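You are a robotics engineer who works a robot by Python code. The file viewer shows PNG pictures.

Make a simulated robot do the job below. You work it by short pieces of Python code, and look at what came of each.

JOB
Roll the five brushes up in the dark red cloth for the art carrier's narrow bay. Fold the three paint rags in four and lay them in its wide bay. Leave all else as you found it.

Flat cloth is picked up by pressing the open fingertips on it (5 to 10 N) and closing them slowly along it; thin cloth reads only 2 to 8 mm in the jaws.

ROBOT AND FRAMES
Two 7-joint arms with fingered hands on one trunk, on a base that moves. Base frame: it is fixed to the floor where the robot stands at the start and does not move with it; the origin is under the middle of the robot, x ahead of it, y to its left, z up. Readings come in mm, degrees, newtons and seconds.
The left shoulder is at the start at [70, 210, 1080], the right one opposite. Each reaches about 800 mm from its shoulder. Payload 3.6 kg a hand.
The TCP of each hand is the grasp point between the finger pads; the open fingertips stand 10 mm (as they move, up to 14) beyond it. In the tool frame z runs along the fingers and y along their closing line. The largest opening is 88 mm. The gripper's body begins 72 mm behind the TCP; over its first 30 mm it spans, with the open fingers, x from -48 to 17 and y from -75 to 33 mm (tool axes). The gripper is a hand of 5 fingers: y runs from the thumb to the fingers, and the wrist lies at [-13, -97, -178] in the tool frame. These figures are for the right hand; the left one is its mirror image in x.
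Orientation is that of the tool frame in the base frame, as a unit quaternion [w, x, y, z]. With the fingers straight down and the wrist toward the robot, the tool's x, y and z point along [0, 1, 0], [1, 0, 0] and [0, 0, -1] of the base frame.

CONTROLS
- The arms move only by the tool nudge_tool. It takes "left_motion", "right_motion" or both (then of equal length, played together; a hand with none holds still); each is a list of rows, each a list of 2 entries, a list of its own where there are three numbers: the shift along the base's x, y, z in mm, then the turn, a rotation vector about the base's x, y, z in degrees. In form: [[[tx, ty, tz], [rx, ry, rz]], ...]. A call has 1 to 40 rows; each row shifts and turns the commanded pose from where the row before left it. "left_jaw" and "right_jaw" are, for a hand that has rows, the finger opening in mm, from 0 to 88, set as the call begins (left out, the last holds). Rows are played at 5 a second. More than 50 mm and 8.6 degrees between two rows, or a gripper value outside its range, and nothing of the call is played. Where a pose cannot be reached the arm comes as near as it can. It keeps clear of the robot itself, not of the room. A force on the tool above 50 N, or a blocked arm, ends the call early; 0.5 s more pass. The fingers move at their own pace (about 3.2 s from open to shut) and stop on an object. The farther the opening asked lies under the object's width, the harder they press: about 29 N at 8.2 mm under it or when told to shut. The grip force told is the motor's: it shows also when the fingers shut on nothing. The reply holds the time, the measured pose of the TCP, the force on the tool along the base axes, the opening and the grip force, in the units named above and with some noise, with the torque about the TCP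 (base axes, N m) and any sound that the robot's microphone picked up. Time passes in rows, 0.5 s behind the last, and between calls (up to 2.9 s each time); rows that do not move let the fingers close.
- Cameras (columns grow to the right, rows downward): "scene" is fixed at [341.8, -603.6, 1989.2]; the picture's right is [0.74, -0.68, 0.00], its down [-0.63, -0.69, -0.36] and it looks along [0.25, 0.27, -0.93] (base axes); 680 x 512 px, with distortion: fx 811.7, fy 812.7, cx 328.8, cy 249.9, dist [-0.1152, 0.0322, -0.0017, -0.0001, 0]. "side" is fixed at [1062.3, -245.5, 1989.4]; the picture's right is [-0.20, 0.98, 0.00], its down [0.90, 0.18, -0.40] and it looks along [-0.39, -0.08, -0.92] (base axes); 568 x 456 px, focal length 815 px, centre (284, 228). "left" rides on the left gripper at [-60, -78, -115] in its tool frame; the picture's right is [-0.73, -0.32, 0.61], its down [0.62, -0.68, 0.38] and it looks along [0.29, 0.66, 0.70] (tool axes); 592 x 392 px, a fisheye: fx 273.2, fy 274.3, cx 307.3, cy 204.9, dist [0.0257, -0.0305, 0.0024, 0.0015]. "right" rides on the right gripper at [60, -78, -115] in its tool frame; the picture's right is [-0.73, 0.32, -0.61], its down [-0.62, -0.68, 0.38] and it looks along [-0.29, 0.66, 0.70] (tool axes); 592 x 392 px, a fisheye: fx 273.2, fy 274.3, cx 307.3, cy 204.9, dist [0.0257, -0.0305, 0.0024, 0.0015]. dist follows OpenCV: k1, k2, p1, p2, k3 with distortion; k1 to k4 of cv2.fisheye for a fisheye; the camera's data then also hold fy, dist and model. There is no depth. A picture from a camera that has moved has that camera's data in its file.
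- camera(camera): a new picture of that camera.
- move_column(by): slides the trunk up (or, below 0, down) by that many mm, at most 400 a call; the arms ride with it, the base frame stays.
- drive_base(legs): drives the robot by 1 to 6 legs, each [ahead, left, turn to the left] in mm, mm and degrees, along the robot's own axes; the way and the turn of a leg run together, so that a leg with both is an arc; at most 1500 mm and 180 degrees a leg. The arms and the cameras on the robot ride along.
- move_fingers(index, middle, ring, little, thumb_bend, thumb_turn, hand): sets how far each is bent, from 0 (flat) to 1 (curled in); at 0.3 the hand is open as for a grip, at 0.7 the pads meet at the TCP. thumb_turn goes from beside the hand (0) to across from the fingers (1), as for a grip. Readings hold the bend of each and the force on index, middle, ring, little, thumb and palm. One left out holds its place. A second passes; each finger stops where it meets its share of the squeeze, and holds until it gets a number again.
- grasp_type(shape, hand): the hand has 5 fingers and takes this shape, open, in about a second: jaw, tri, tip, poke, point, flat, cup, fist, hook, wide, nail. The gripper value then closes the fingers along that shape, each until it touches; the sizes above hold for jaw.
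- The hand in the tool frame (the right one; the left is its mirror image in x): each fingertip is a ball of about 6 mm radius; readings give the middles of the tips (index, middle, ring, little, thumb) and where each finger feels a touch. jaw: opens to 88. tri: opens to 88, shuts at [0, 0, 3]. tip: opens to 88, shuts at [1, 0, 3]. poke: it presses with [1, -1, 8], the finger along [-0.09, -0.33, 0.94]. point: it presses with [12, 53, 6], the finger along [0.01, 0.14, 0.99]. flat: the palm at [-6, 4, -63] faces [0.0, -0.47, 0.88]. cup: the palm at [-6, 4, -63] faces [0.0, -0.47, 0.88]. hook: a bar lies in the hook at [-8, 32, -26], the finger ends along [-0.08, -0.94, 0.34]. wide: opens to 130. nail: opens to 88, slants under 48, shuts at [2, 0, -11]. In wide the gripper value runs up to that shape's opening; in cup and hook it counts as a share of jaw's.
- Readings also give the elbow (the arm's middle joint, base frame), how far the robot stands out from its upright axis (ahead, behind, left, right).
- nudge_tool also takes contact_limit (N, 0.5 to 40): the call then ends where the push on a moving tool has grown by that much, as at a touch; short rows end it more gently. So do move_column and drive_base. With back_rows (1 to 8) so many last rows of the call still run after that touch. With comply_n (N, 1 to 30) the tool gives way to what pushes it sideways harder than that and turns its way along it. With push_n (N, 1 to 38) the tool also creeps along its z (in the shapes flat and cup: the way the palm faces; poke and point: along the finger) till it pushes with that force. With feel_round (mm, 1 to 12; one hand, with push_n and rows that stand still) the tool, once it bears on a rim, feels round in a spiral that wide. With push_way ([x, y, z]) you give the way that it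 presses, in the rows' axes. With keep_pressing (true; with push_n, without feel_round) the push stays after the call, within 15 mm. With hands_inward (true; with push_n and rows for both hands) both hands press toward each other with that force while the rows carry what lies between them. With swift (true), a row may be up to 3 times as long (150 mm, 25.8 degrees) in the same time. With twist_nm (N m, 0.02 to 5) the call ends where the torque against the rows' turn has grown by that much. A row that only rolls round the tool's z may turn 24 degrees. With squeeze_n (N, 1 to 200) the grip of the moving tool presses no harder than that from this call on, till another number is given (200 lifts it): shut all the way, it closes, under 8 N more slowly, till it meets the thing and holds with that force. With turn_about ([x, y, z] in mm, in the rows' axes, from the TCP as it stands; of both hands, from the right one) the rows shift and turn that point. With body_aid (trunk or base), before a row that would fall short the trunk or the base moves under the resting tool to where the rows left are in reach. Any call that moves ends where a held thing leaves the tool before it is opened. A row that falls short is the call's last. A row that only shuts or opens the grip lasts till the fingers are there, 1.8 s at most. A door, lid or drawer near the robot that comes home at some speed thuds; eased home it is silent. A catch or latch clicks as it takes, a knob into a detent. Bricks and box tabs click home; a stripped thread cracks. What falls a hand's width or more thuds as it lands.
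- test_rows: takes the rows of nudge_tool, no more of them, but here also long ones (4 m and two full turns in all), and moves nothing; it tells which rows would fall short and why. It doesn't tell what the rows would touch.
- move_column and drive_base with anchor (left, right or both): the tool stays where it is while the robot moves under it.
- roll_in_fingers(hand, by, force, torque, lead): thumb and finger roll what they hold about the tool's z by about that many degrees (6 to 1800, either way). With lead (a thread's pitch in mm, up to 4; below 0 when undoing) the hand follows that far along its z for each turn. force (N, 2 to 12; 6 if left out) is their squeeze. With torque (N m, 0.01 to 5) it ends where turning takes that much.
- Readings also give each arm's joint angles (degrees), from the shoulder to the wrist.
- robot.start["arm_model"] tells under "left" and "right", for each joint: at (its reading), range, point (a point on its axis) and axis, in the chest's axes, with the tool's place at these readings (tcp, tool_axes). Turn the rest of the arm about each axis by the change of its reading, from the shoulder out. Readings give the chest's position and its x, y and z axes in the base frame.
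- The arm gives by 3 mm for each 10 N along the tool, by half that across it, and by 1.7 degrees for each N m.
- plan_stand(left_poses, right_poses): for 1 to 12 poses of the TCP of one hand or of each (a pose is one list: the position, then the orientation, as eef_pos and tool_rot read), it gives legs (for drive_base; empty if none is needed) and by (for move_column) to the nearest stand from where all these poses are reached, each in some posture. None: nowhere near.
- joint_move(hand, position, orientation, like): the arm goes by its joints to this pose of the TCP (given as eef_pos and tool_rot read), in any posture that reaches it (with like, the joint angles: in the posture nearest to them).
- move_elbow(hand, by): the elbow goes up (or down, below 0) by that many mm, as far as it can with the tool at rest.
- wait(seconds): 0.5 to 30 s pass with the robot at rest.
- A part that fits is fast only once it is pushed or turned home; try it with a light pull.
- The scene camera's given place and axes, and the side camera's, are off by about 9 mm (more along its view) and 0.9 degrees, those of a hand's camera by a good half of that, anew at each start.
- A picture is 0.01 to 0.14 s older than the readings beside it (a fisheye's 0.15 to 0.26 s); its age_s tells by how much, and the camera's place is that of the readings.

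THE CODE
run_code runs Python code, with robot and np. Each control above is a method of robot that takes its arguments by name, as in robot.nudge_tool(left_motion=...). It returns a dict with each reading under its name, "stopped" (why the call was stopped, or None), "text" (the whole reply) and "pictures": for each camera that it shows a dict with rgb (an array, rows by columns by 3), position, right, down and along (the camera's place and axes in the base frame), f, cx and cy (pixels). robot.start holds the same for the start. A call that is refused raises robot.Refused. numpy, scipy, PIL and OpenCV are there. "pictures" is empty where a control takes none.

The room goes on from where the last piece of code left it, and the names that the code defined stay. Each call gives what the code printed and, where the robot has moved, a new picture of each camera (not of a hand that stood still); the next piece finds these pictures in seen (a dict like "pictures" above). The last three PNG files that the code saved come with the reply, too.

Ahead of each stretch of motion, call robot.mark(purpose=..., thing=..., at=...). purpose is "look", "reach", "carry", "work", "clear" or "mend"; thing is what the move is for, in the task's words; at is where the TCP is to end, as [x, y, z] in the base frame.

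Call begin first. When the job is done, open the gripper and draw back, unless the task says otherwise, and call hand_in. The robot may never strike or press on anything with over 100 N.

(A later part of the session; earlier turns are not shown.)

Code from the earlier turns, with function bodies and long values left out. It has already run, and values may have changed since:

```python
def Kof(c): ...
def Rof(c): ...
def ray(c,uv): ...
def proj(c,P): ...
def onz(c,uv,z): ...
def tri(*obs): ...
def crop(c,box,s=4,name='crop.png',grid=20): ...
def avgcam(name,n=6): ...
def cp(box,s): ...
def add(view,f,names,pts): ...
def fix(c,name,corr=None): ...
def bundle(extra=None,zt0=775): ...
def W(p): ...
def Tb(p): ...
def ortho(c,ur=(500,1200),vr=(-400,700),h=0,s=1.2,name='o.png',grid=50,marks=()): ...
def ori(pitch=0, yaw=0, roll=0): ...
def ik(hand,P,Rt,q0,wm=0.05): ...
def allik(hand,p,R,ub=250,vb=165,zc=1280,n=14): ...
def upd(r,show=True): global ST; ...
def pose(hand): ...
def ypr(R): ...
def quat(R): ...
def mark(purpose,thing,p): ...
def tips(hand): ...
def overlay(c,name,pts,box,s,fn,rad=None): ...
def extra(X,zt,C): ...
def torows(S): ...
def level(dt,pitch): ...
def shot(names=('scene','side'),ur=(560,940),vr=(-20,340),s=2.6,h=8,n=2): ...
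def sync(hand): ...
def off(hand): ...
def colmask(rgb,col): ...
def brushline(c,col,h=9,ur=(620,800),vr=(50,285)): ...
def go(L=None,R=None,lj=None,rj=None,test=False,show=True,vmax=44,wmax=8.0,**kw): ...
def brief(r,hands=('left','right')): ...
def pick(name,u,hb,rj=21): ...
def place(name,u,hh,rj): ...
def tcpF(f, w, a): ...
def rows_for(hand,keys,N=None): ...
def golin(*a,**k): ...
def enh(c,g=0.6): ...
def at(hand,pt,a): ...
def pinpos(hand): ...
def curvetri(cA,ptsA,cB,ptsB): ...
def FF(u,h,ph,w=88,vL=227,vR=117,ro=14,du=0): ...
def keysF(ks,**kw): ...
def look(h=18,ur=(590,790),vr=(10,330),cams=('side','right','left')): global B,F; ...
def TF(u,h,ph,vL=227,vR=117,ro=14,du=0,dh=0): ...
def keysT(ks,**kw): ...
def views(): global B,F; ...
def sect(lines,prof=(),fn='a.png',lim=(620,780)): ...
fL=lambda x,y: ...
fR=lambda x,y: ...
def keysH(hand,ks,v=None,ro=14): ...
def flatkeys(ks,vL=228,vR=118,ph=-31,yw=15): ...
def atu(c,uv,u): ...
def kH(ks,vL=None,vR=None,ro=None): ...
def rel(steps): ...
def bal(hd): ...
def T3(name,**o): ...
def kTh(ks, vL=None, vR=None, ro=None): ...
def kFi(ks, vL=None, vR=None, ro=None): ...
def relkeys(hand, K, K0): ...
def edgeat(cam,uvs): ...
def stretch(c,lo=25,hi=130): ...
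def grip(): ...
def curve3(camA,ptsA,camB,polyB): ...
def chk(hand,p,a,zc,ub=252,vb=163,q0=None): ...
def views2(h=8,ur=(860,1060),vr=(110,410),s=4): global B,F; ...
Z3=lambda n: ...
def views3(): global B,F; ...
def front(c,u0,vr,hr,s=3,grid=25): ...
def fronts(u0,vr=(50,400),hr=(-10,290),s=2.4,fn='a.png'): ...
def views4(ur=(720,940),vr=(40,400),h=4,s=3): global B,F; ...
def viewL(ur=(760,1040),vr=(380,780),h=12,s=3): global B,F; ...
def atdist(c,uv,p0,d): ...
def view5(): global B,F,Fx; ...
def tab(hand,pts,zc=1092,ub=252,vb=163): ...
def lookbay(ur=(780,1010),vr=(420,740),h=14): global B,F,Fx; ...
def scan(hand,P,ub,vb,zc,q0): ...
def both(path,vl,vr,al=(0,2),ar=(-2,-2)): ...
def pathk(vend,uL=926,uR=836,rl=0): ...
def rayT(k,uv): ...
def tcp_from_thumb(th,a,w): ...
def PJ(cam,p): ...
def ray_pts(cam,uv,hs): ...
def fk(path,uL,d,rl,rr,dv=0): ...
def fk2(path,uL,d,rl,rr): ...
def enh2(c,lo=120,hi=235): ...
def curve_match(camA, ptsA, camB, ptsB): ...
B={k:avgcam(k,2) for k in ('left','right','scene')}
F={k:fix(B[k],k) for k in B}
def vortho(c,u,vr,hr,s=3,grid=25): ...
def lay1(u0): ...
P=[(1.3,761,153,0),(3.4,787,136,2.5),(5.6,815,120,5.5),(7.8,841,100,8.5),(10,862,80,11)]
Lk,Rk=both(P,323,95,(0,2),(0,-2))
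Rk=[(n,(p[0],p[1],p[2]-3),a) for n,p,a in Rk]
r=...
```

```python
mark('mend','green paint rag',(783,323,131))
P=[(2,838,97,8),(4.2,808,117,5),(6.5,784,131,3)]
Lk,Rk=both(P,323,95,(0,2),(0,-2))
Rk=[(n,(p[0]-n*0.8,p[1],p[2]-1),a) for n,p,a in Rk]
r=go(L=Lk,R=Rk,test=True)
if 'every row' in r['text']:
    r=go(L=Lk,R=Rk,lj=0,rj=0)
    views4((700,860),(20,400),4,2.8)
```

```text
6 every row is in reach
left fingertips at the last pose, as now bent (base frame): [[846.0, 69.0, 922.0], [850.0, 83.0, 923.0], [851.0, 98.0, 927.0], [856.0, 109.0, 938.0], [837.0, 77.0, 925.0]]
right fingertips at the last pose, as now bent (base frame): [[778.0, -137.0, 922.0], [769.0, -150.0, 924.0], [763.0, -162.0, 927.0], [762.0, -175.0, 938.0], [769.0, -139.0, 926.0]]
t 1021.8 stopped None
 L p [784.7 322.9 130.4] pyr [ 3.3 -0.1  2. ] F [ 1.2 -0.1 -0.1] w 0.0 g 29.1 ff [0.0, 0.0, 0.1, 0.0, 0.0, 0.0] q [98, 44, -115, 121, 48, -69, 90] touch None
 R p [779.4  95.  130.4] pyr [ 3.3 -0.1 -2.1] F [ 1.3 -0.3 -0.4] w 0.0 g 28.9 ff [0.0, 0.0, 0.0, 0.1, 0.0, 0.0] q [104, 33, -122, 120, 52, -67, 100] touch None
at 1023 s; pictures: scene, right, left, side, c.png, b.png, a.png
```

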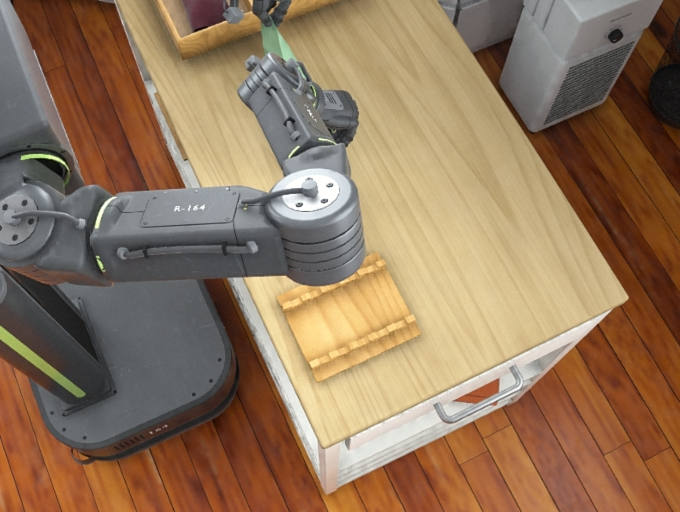

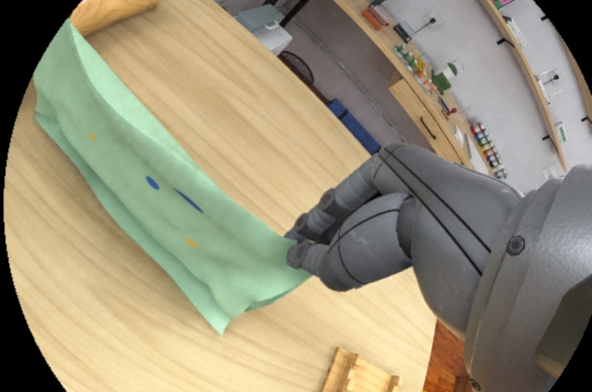

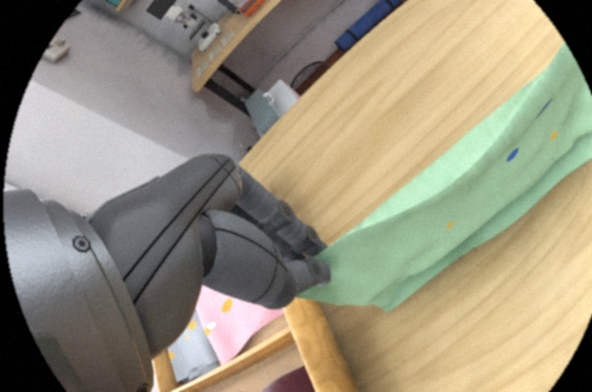

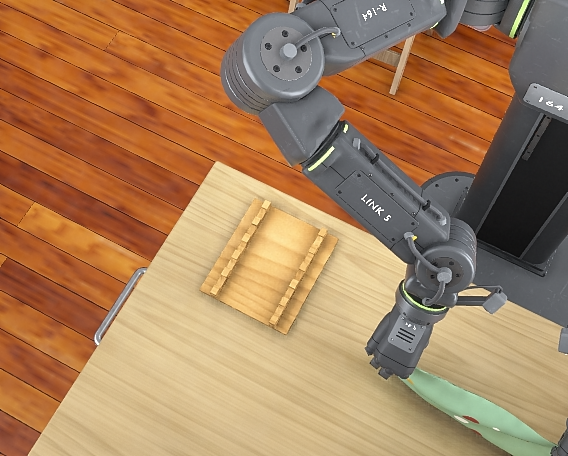

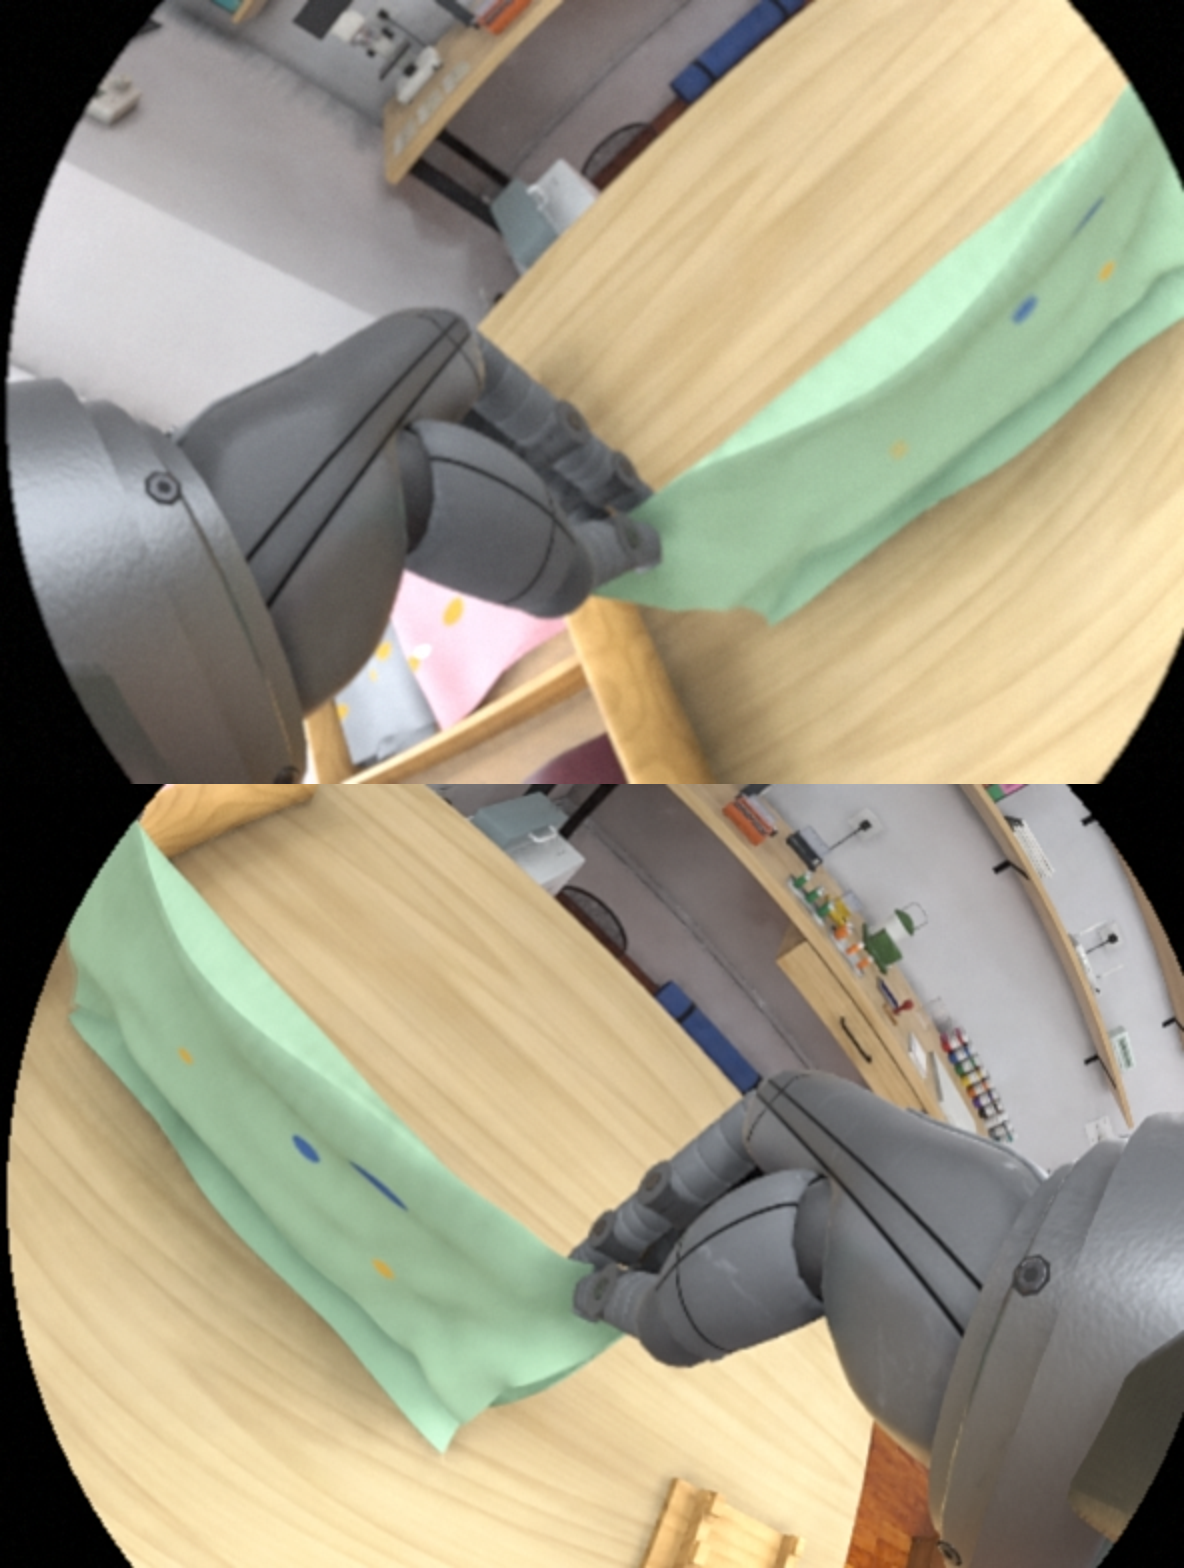

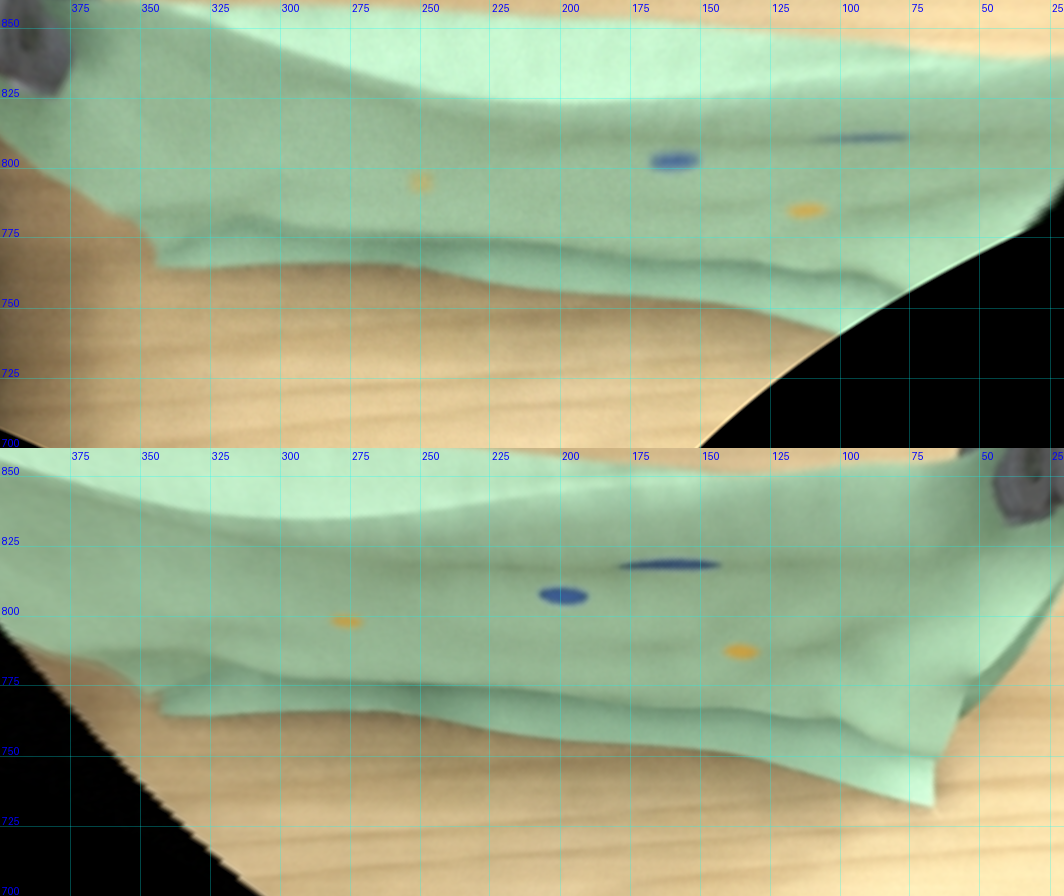

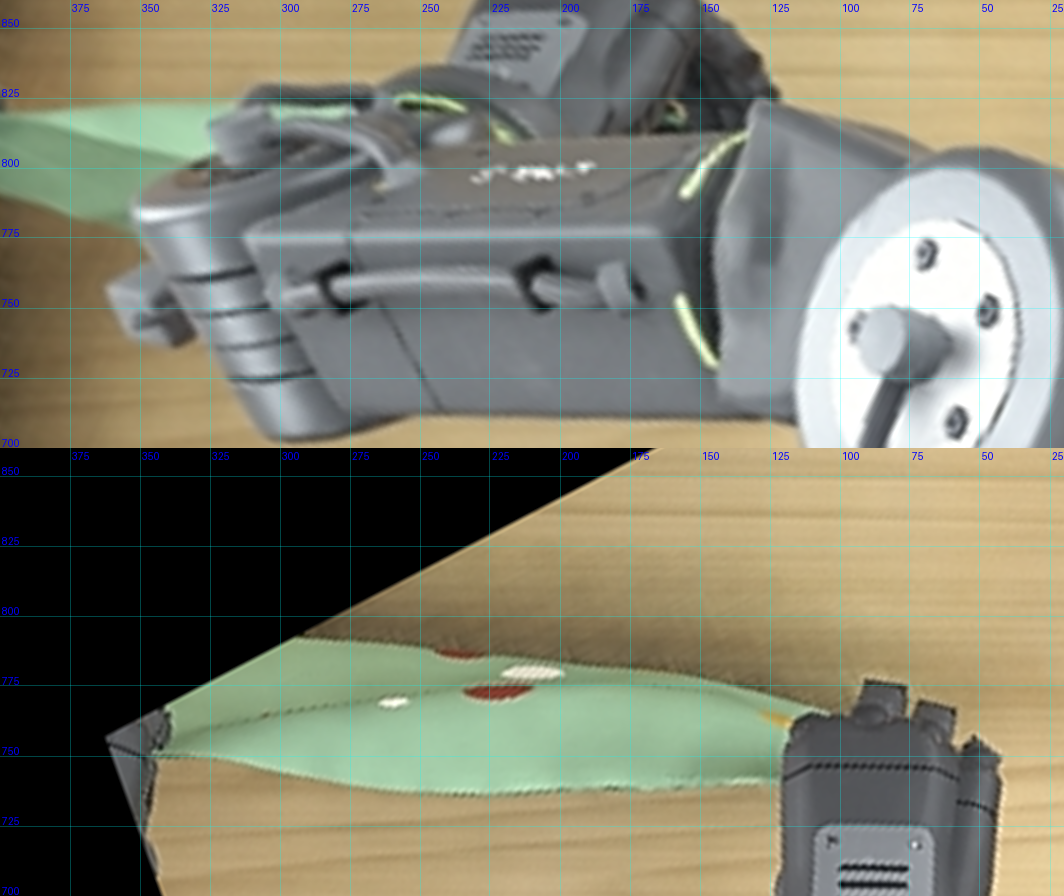

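```python
mark('work','green paint rag',(826,323,79))
P=[(1.6,785,120,3.5),(3.2,791,110,4.5),(4.8,801,100,6),(6.4,813,90,8),(8,826,79,10)]
Lk,Rk=both(P,323,95,(0,2),(0,-2))
Rk=[(n,(p[0]-5,p[1],p[2]),a) for n,p,a in Rk]
r=go(L=Lk,R=Rk,test=True)
if 'every row' in r['text']:
    r=go(L=Lk,R=Rk,lj=0,rj=0)
    views4((700,900),(20,400),4,2.8)
```

```text
8 every row is in reach
left fingertips at the last pose, as now bent (base frame): [[886.0, 57.0, 870.0], [890.0, 71.0, 870.0], [891.0, 85.0, 875.0], [898.0, 96.0, 886.0], [877.0, 64.0, 874.0]]
right fingertips at the last pose, as now bent (base frame): [[818.0, -149.0, 870.0], [809.0, -163.0, 873.0], [804.0, -175.0, 877.0], [804.0, -188.0, 887.0], [809.0, -151.0, 875.0]]
t 1024.9 stopped None
 L p [826.3 322.8  78.8] pyr [ 9.8 -0.3  2.1] F [ 1.2 -0.5  0.3] w 0.0 g 29.1 ff [0.1, 0.0, 0.1, 0.0, 0.1, 0.0] q [92, 37, -116, 104, 56, -60, 80] touch None
 R p [821.5  95.7  79.3] pyr [ 9.9  0.1 -2. ] F [ 0.5 -0.7 -0.1] w 0.0 g 29.3 ff [0.0, 0.0, 0.0, 0.0, 0.1, 0.0] q [97, 28, -122, 103, 58, -58, 88] touch None
at 1025 s; pictures: scene, right, left, side, c.png, b.png, a.png
```

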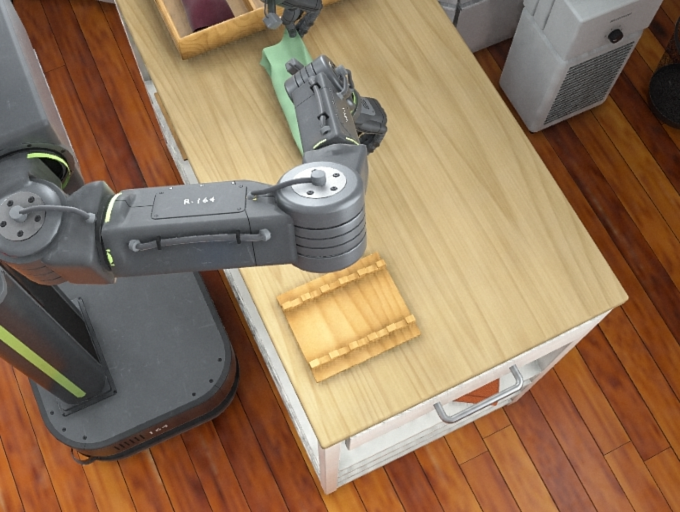

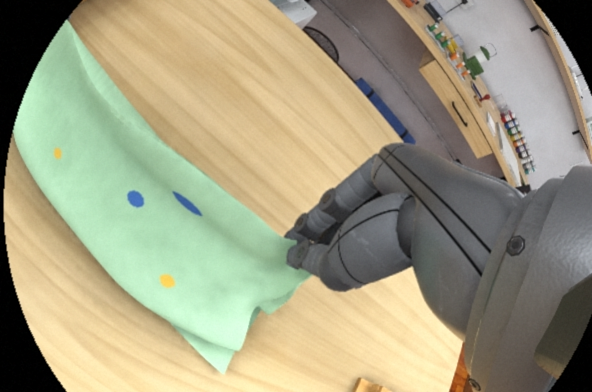

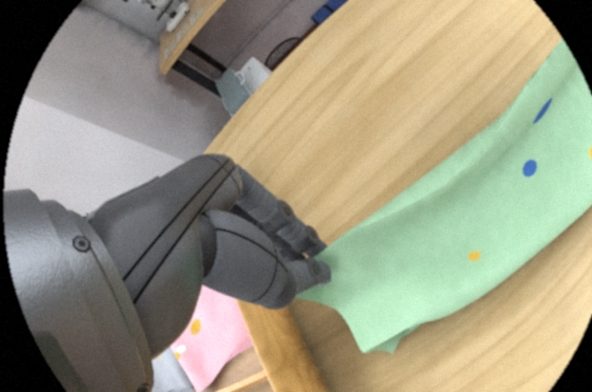

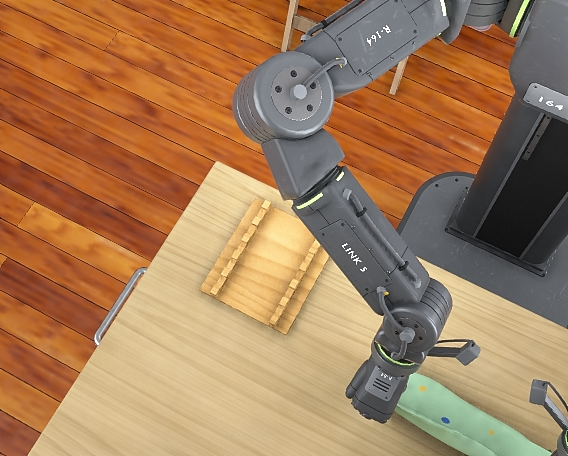

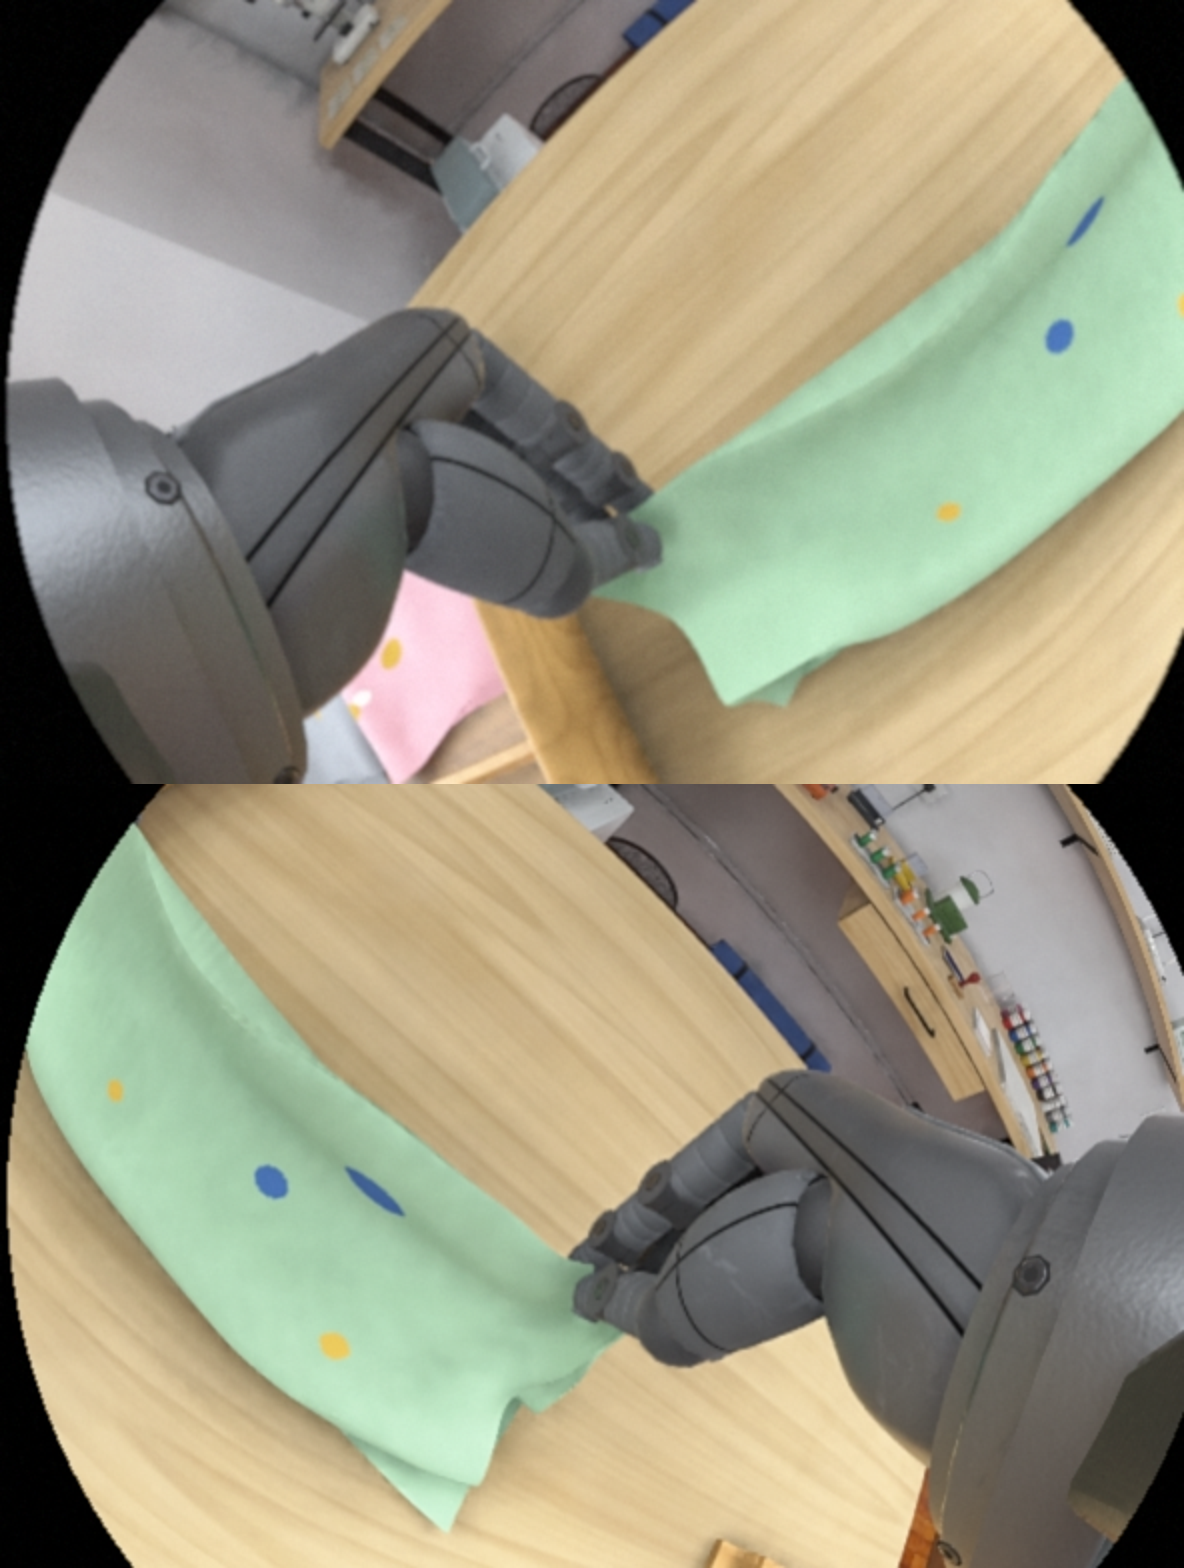

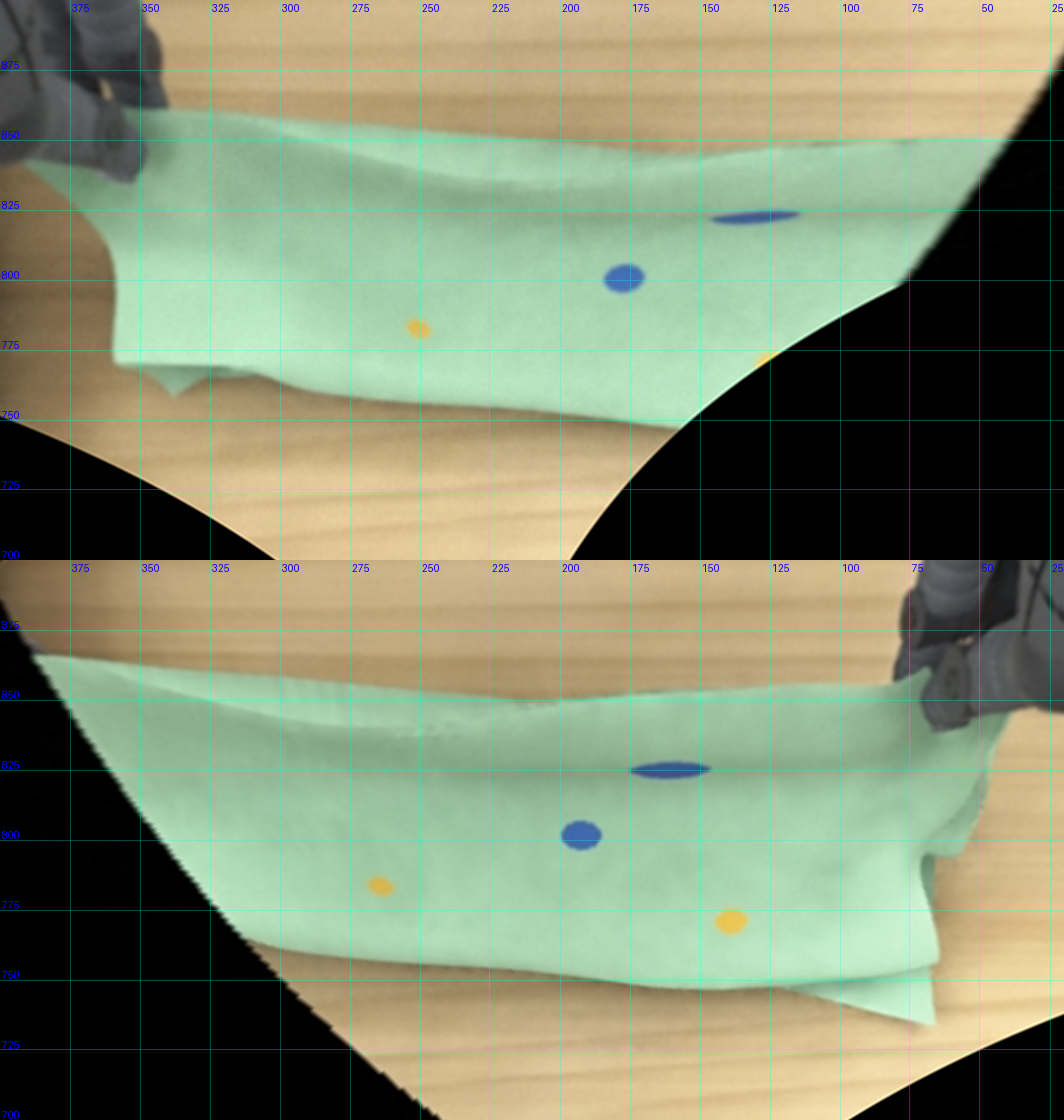

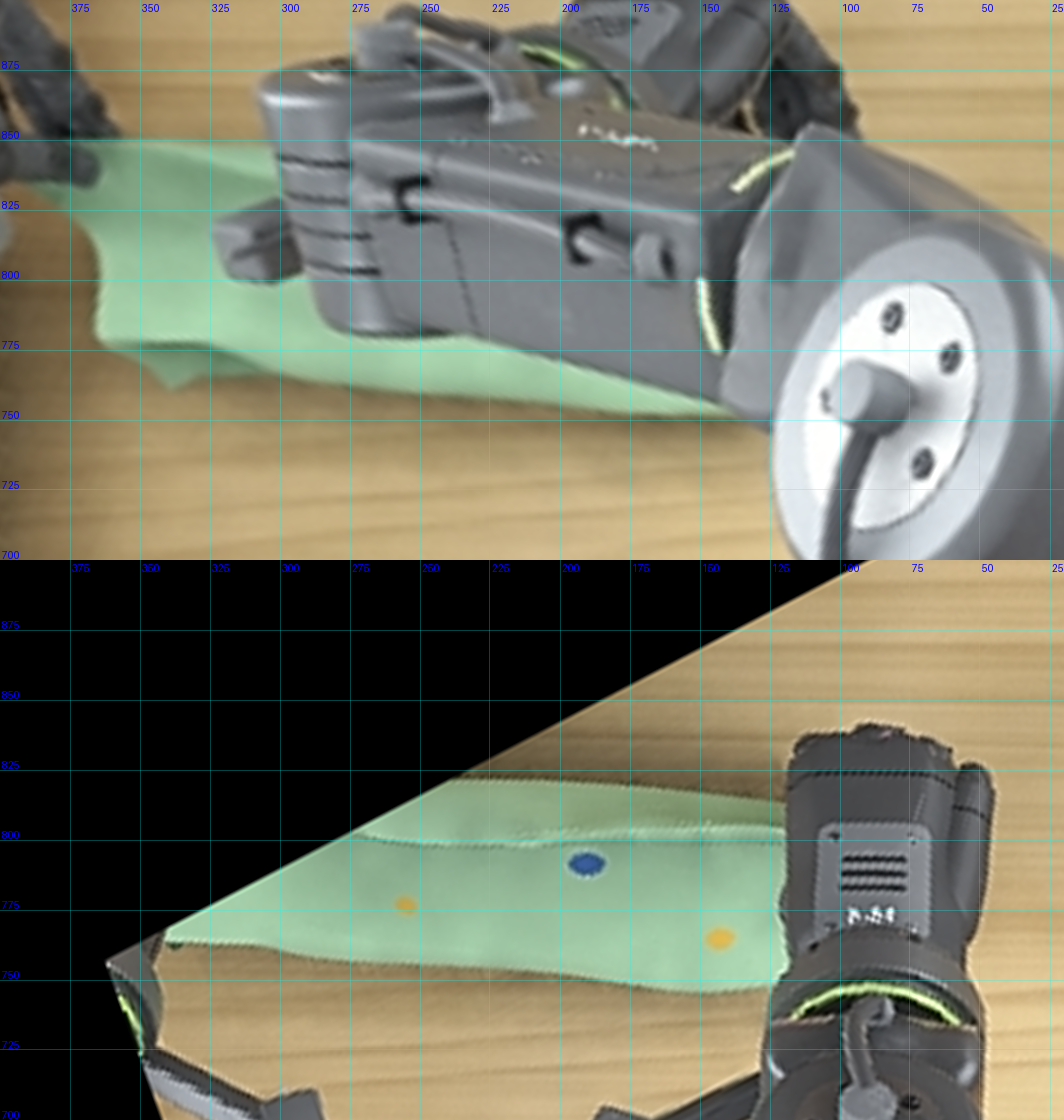

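```python
Fx=F
T3('yL',left=(474,256),right=(57.5,153.5)); T3('blue s',left=(529.5,168),right=(135.5,199))
mark('work','green paint rag',(850,323,79))
P=[(2,838,80,10.5),(4,850,79,11)]
Lk,Rk=both(P,323,95,(0,2),(0,-2))
Rk=[(n,(p[0]-7,p[1],p[2]),a) for n,p,a in Rk]
r=go(L=Lk,R=Rk,test=True)
if 'every row' in r['text']:
    r=go(L=Lk,R=Rk,lj=0,rj=0)
    views4((700,900),(20,400),4,2.8)
```

```text
yL [778.2 251.6  28.7] [0.1, 0.1]
blue s [793.8 187.8  31.7] [0.1, 0.1]
4 every row is in reach
left fingertips at the last pose, as now bent (base frame): [[908.0, 50.0, 870.0], [913.0, 64.0, 870.0], [914.0, 78.0, 875.0], [921.0, 89.0, 886.0], [900.0, 57.0, 874.0]]
right fingertips at the last pose, as now bent (base frame): [[839.0, -155.0, 870.0], [830.0, -169.0, 873.0], [825.0, -181.0, 877.0], [825.0, -194.0, 887.0], [830.0, -158.0, 875.0]]
t 1026.2 stopped None
 L p [850.6 323.2  78.5] pyr [11.1 -0.3  2. ] F [ 0.4 -0.2  0.7] w 0.0 g 28.7 ff [0.0, 0.1, 0.0, 0.0, 0.0, 0.1] q [92, 35, -115, 97, 60, -58, 74] touch None
 R p [843.6  95.1  79.5] pyr [10.7 -0.1 -2.2] F [ 0.4 -0.6 -0.7] w 0.0 g 29.2 ff [0.0, 0.0, 0.0, 0.0, 0.0, 0.0] q [98, 26, -123, 96, 63, -55, 84] touch None
at 1026 s; pictures: scene, right, left, side, c.png, b.png, a.png
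```

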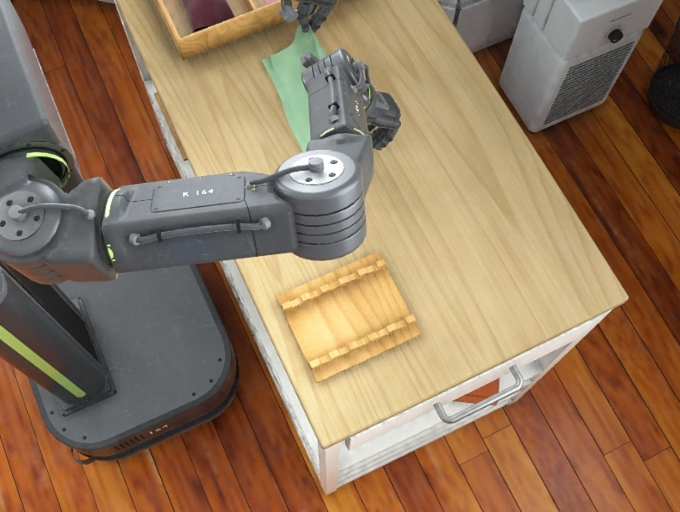

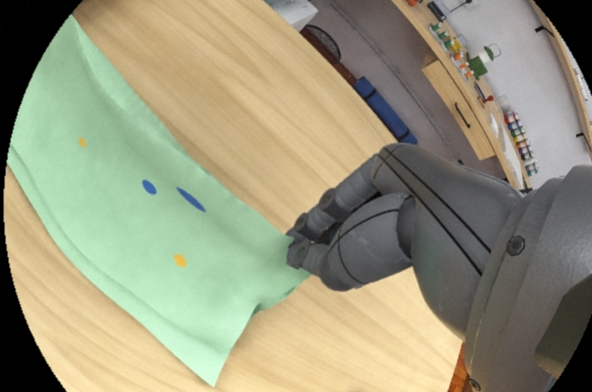

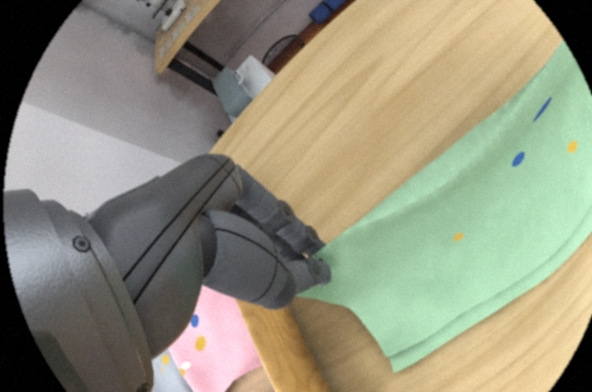

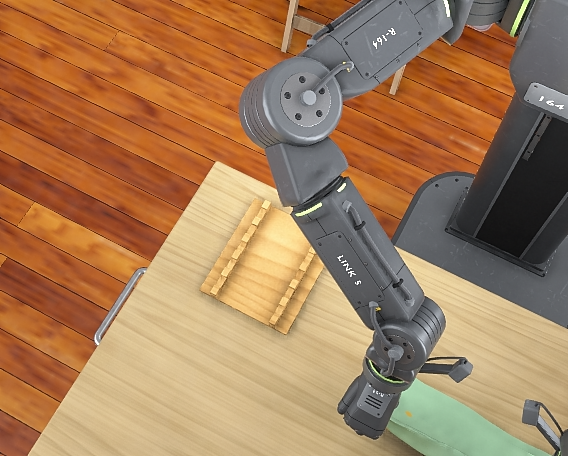

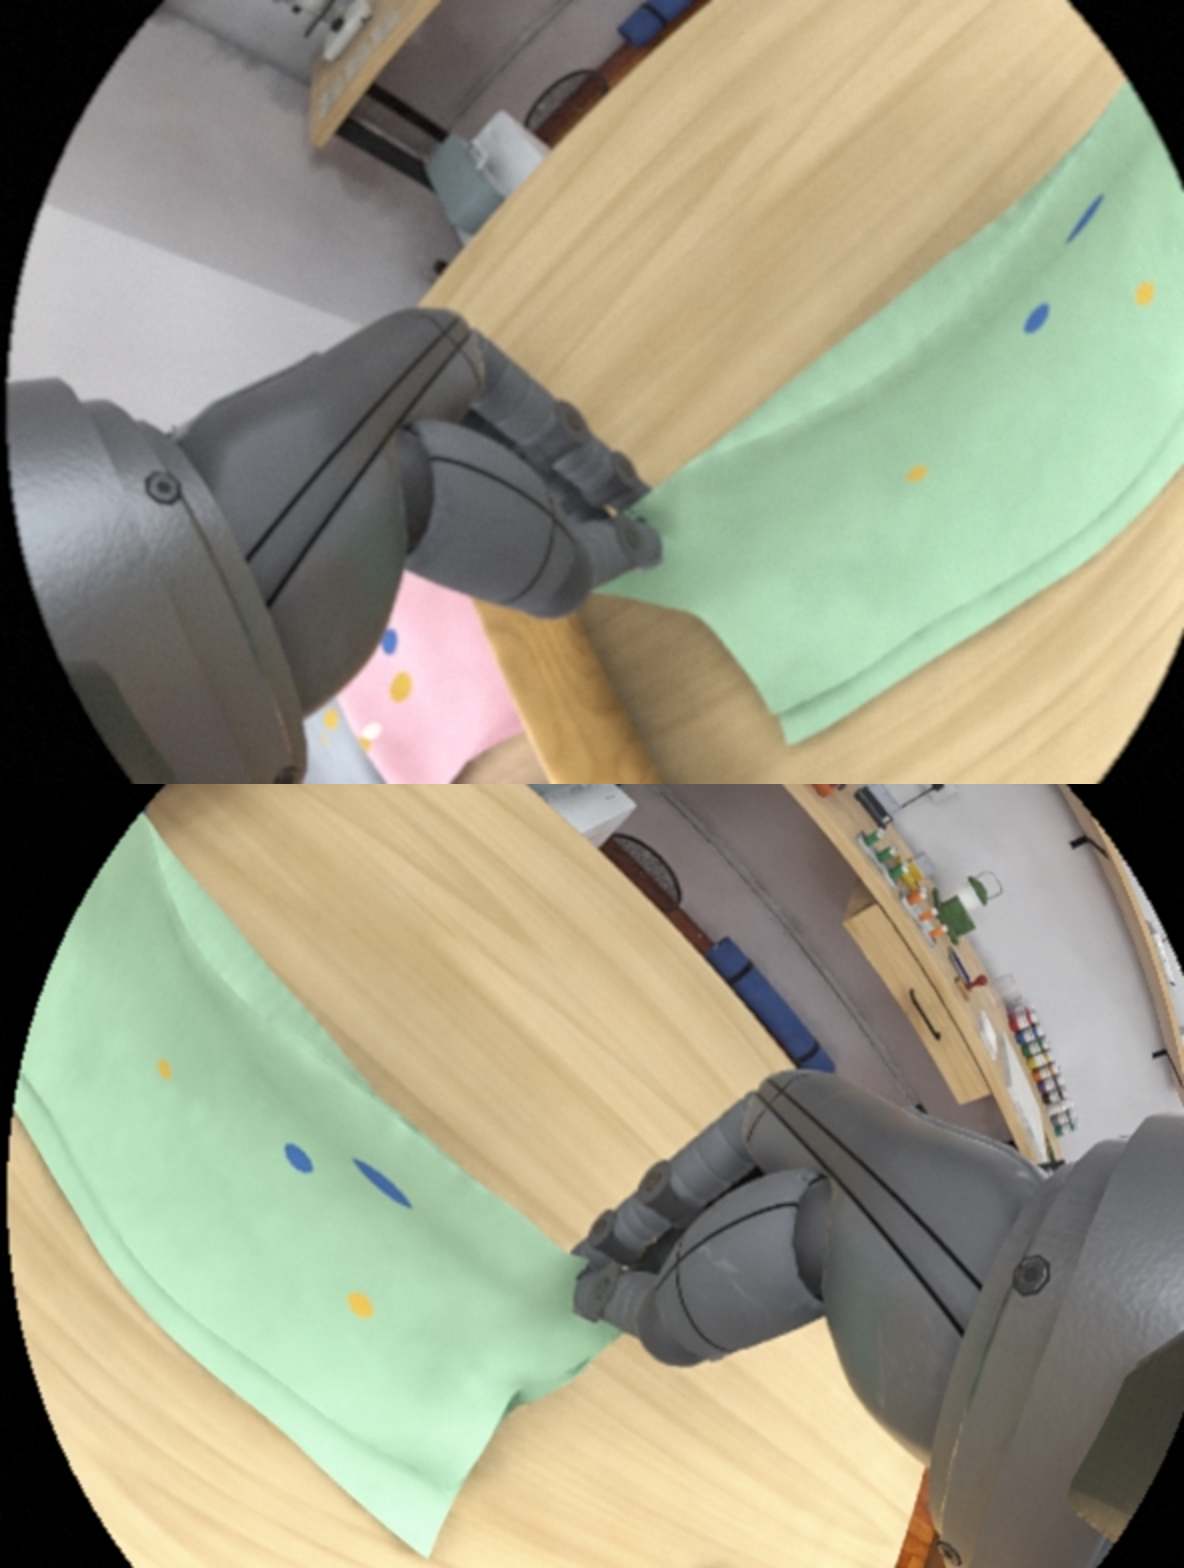

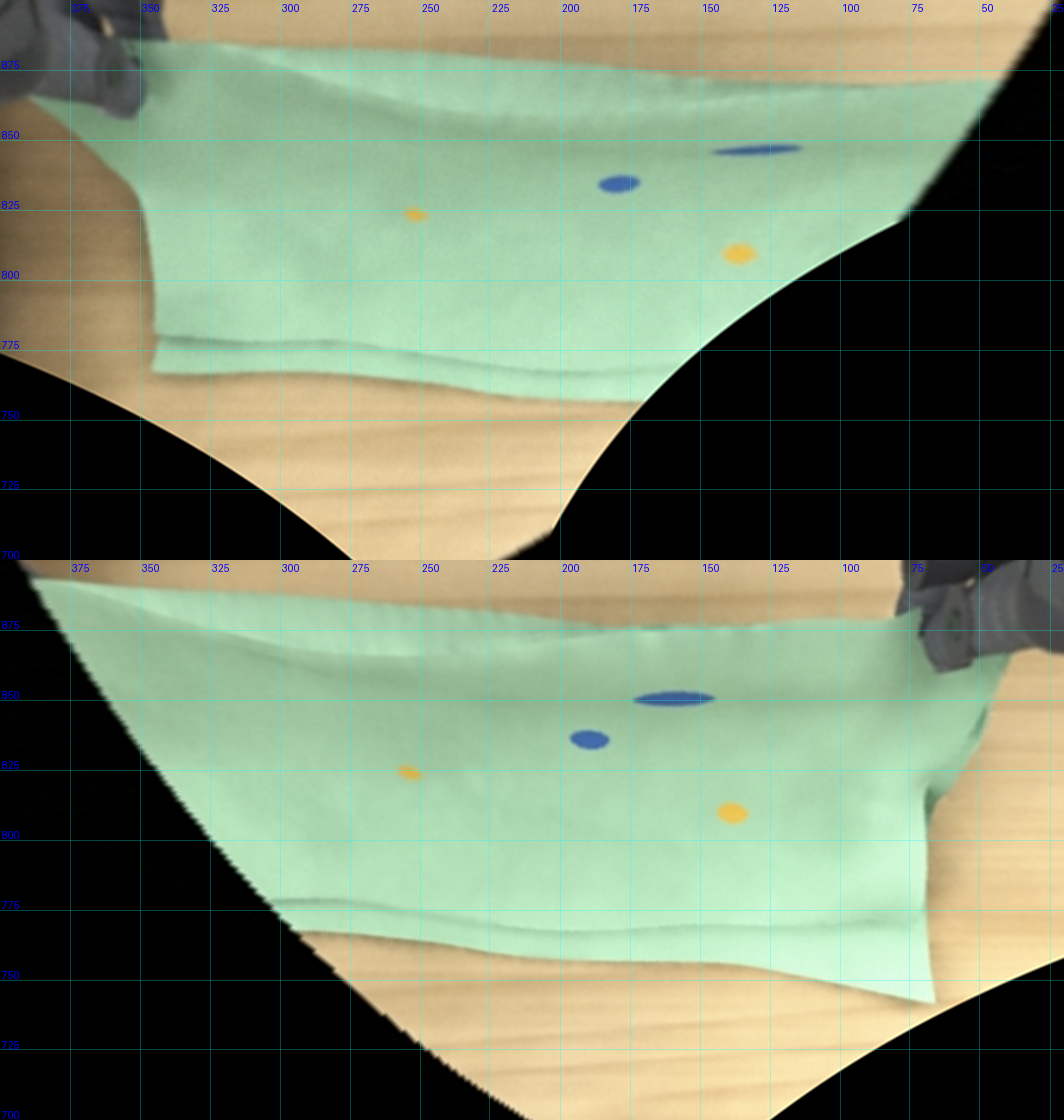

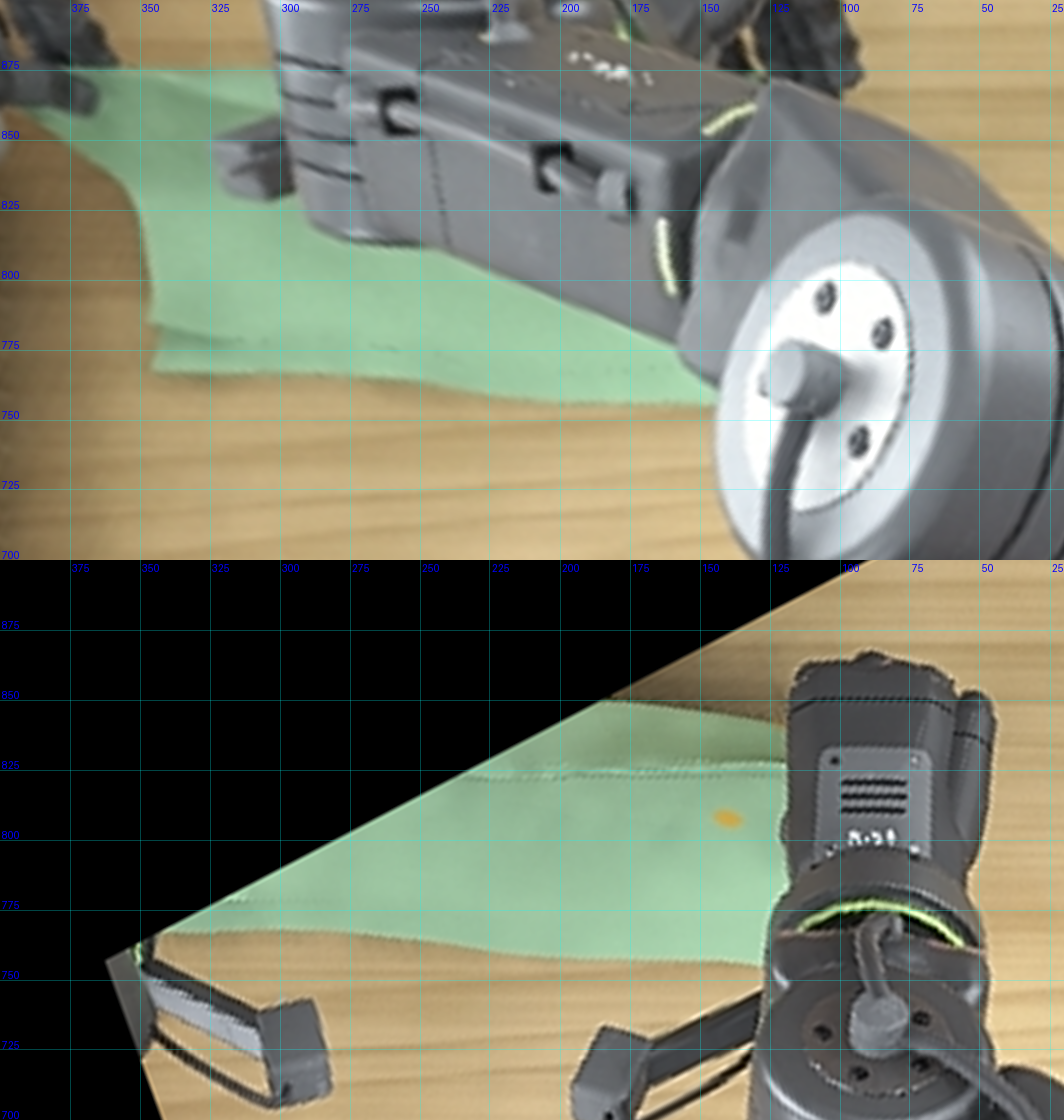

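```python
mark('work','green paint rag',(882,323,39))
P=[(2.2,867,59,13),(4.6,882,39,15)]
Lk,Rk=both(P,323,95,(0,2),(0,-2))
Rk=[(n,(p[0]-7,p[1],p[2]),a) for n,p,a in Rk]
r=go(L=Lk,R=Rk,test=True)
if 'every row' in r['text']:
    r=go(L=Lk,R=Rk,lj=0,rj=0)
    views4((720,940),(20,400),4,2.8)
```

```text
5 every row is in reach
left fingertips at the last pose, as now bent (base frame): [[939.0, 40.0, 830.0], [943.0, 54.0, 830.0], [945.0, 69.0, 835.0], [952.0, 79.0, 846.0], [931.0, 48.0, 835.0]]
right fingertips at the last pose, as now bent (base frame): [[869.0, -165.0, 830.0], [860.0, -179.0, 833.0], [856.0, -191.0, 837.0], [856.0, -204.0, 846.0], [860.0, -167.0, 835.0]]
t 1027.7 stopped None
 L p [882.7 322.9  38.7] pyr [15.2  0.   2.1] F [ 0.5 -1.1  0. ] w 0.0 g 28.3 ff [0.1, 0.1, 0.0, 0.0, 0.0, 0.0] q [86, 28, -114, 80, 68, -54, 64] touch None
 R p [876.1  95.7  39.2] pyr [14.9 -0.1 -2.3] F [ 0.8 -0.6  0.1] w 0.0 g 29.2 ff [0.0, 0.1, 0.1, 0.0, 0.1, 0.0] q [90, 20, -121, 80, 71, -51, 71] touch None
at 1028 s; pictures: scene, right, left, side, c.png, b.png, a.png
```

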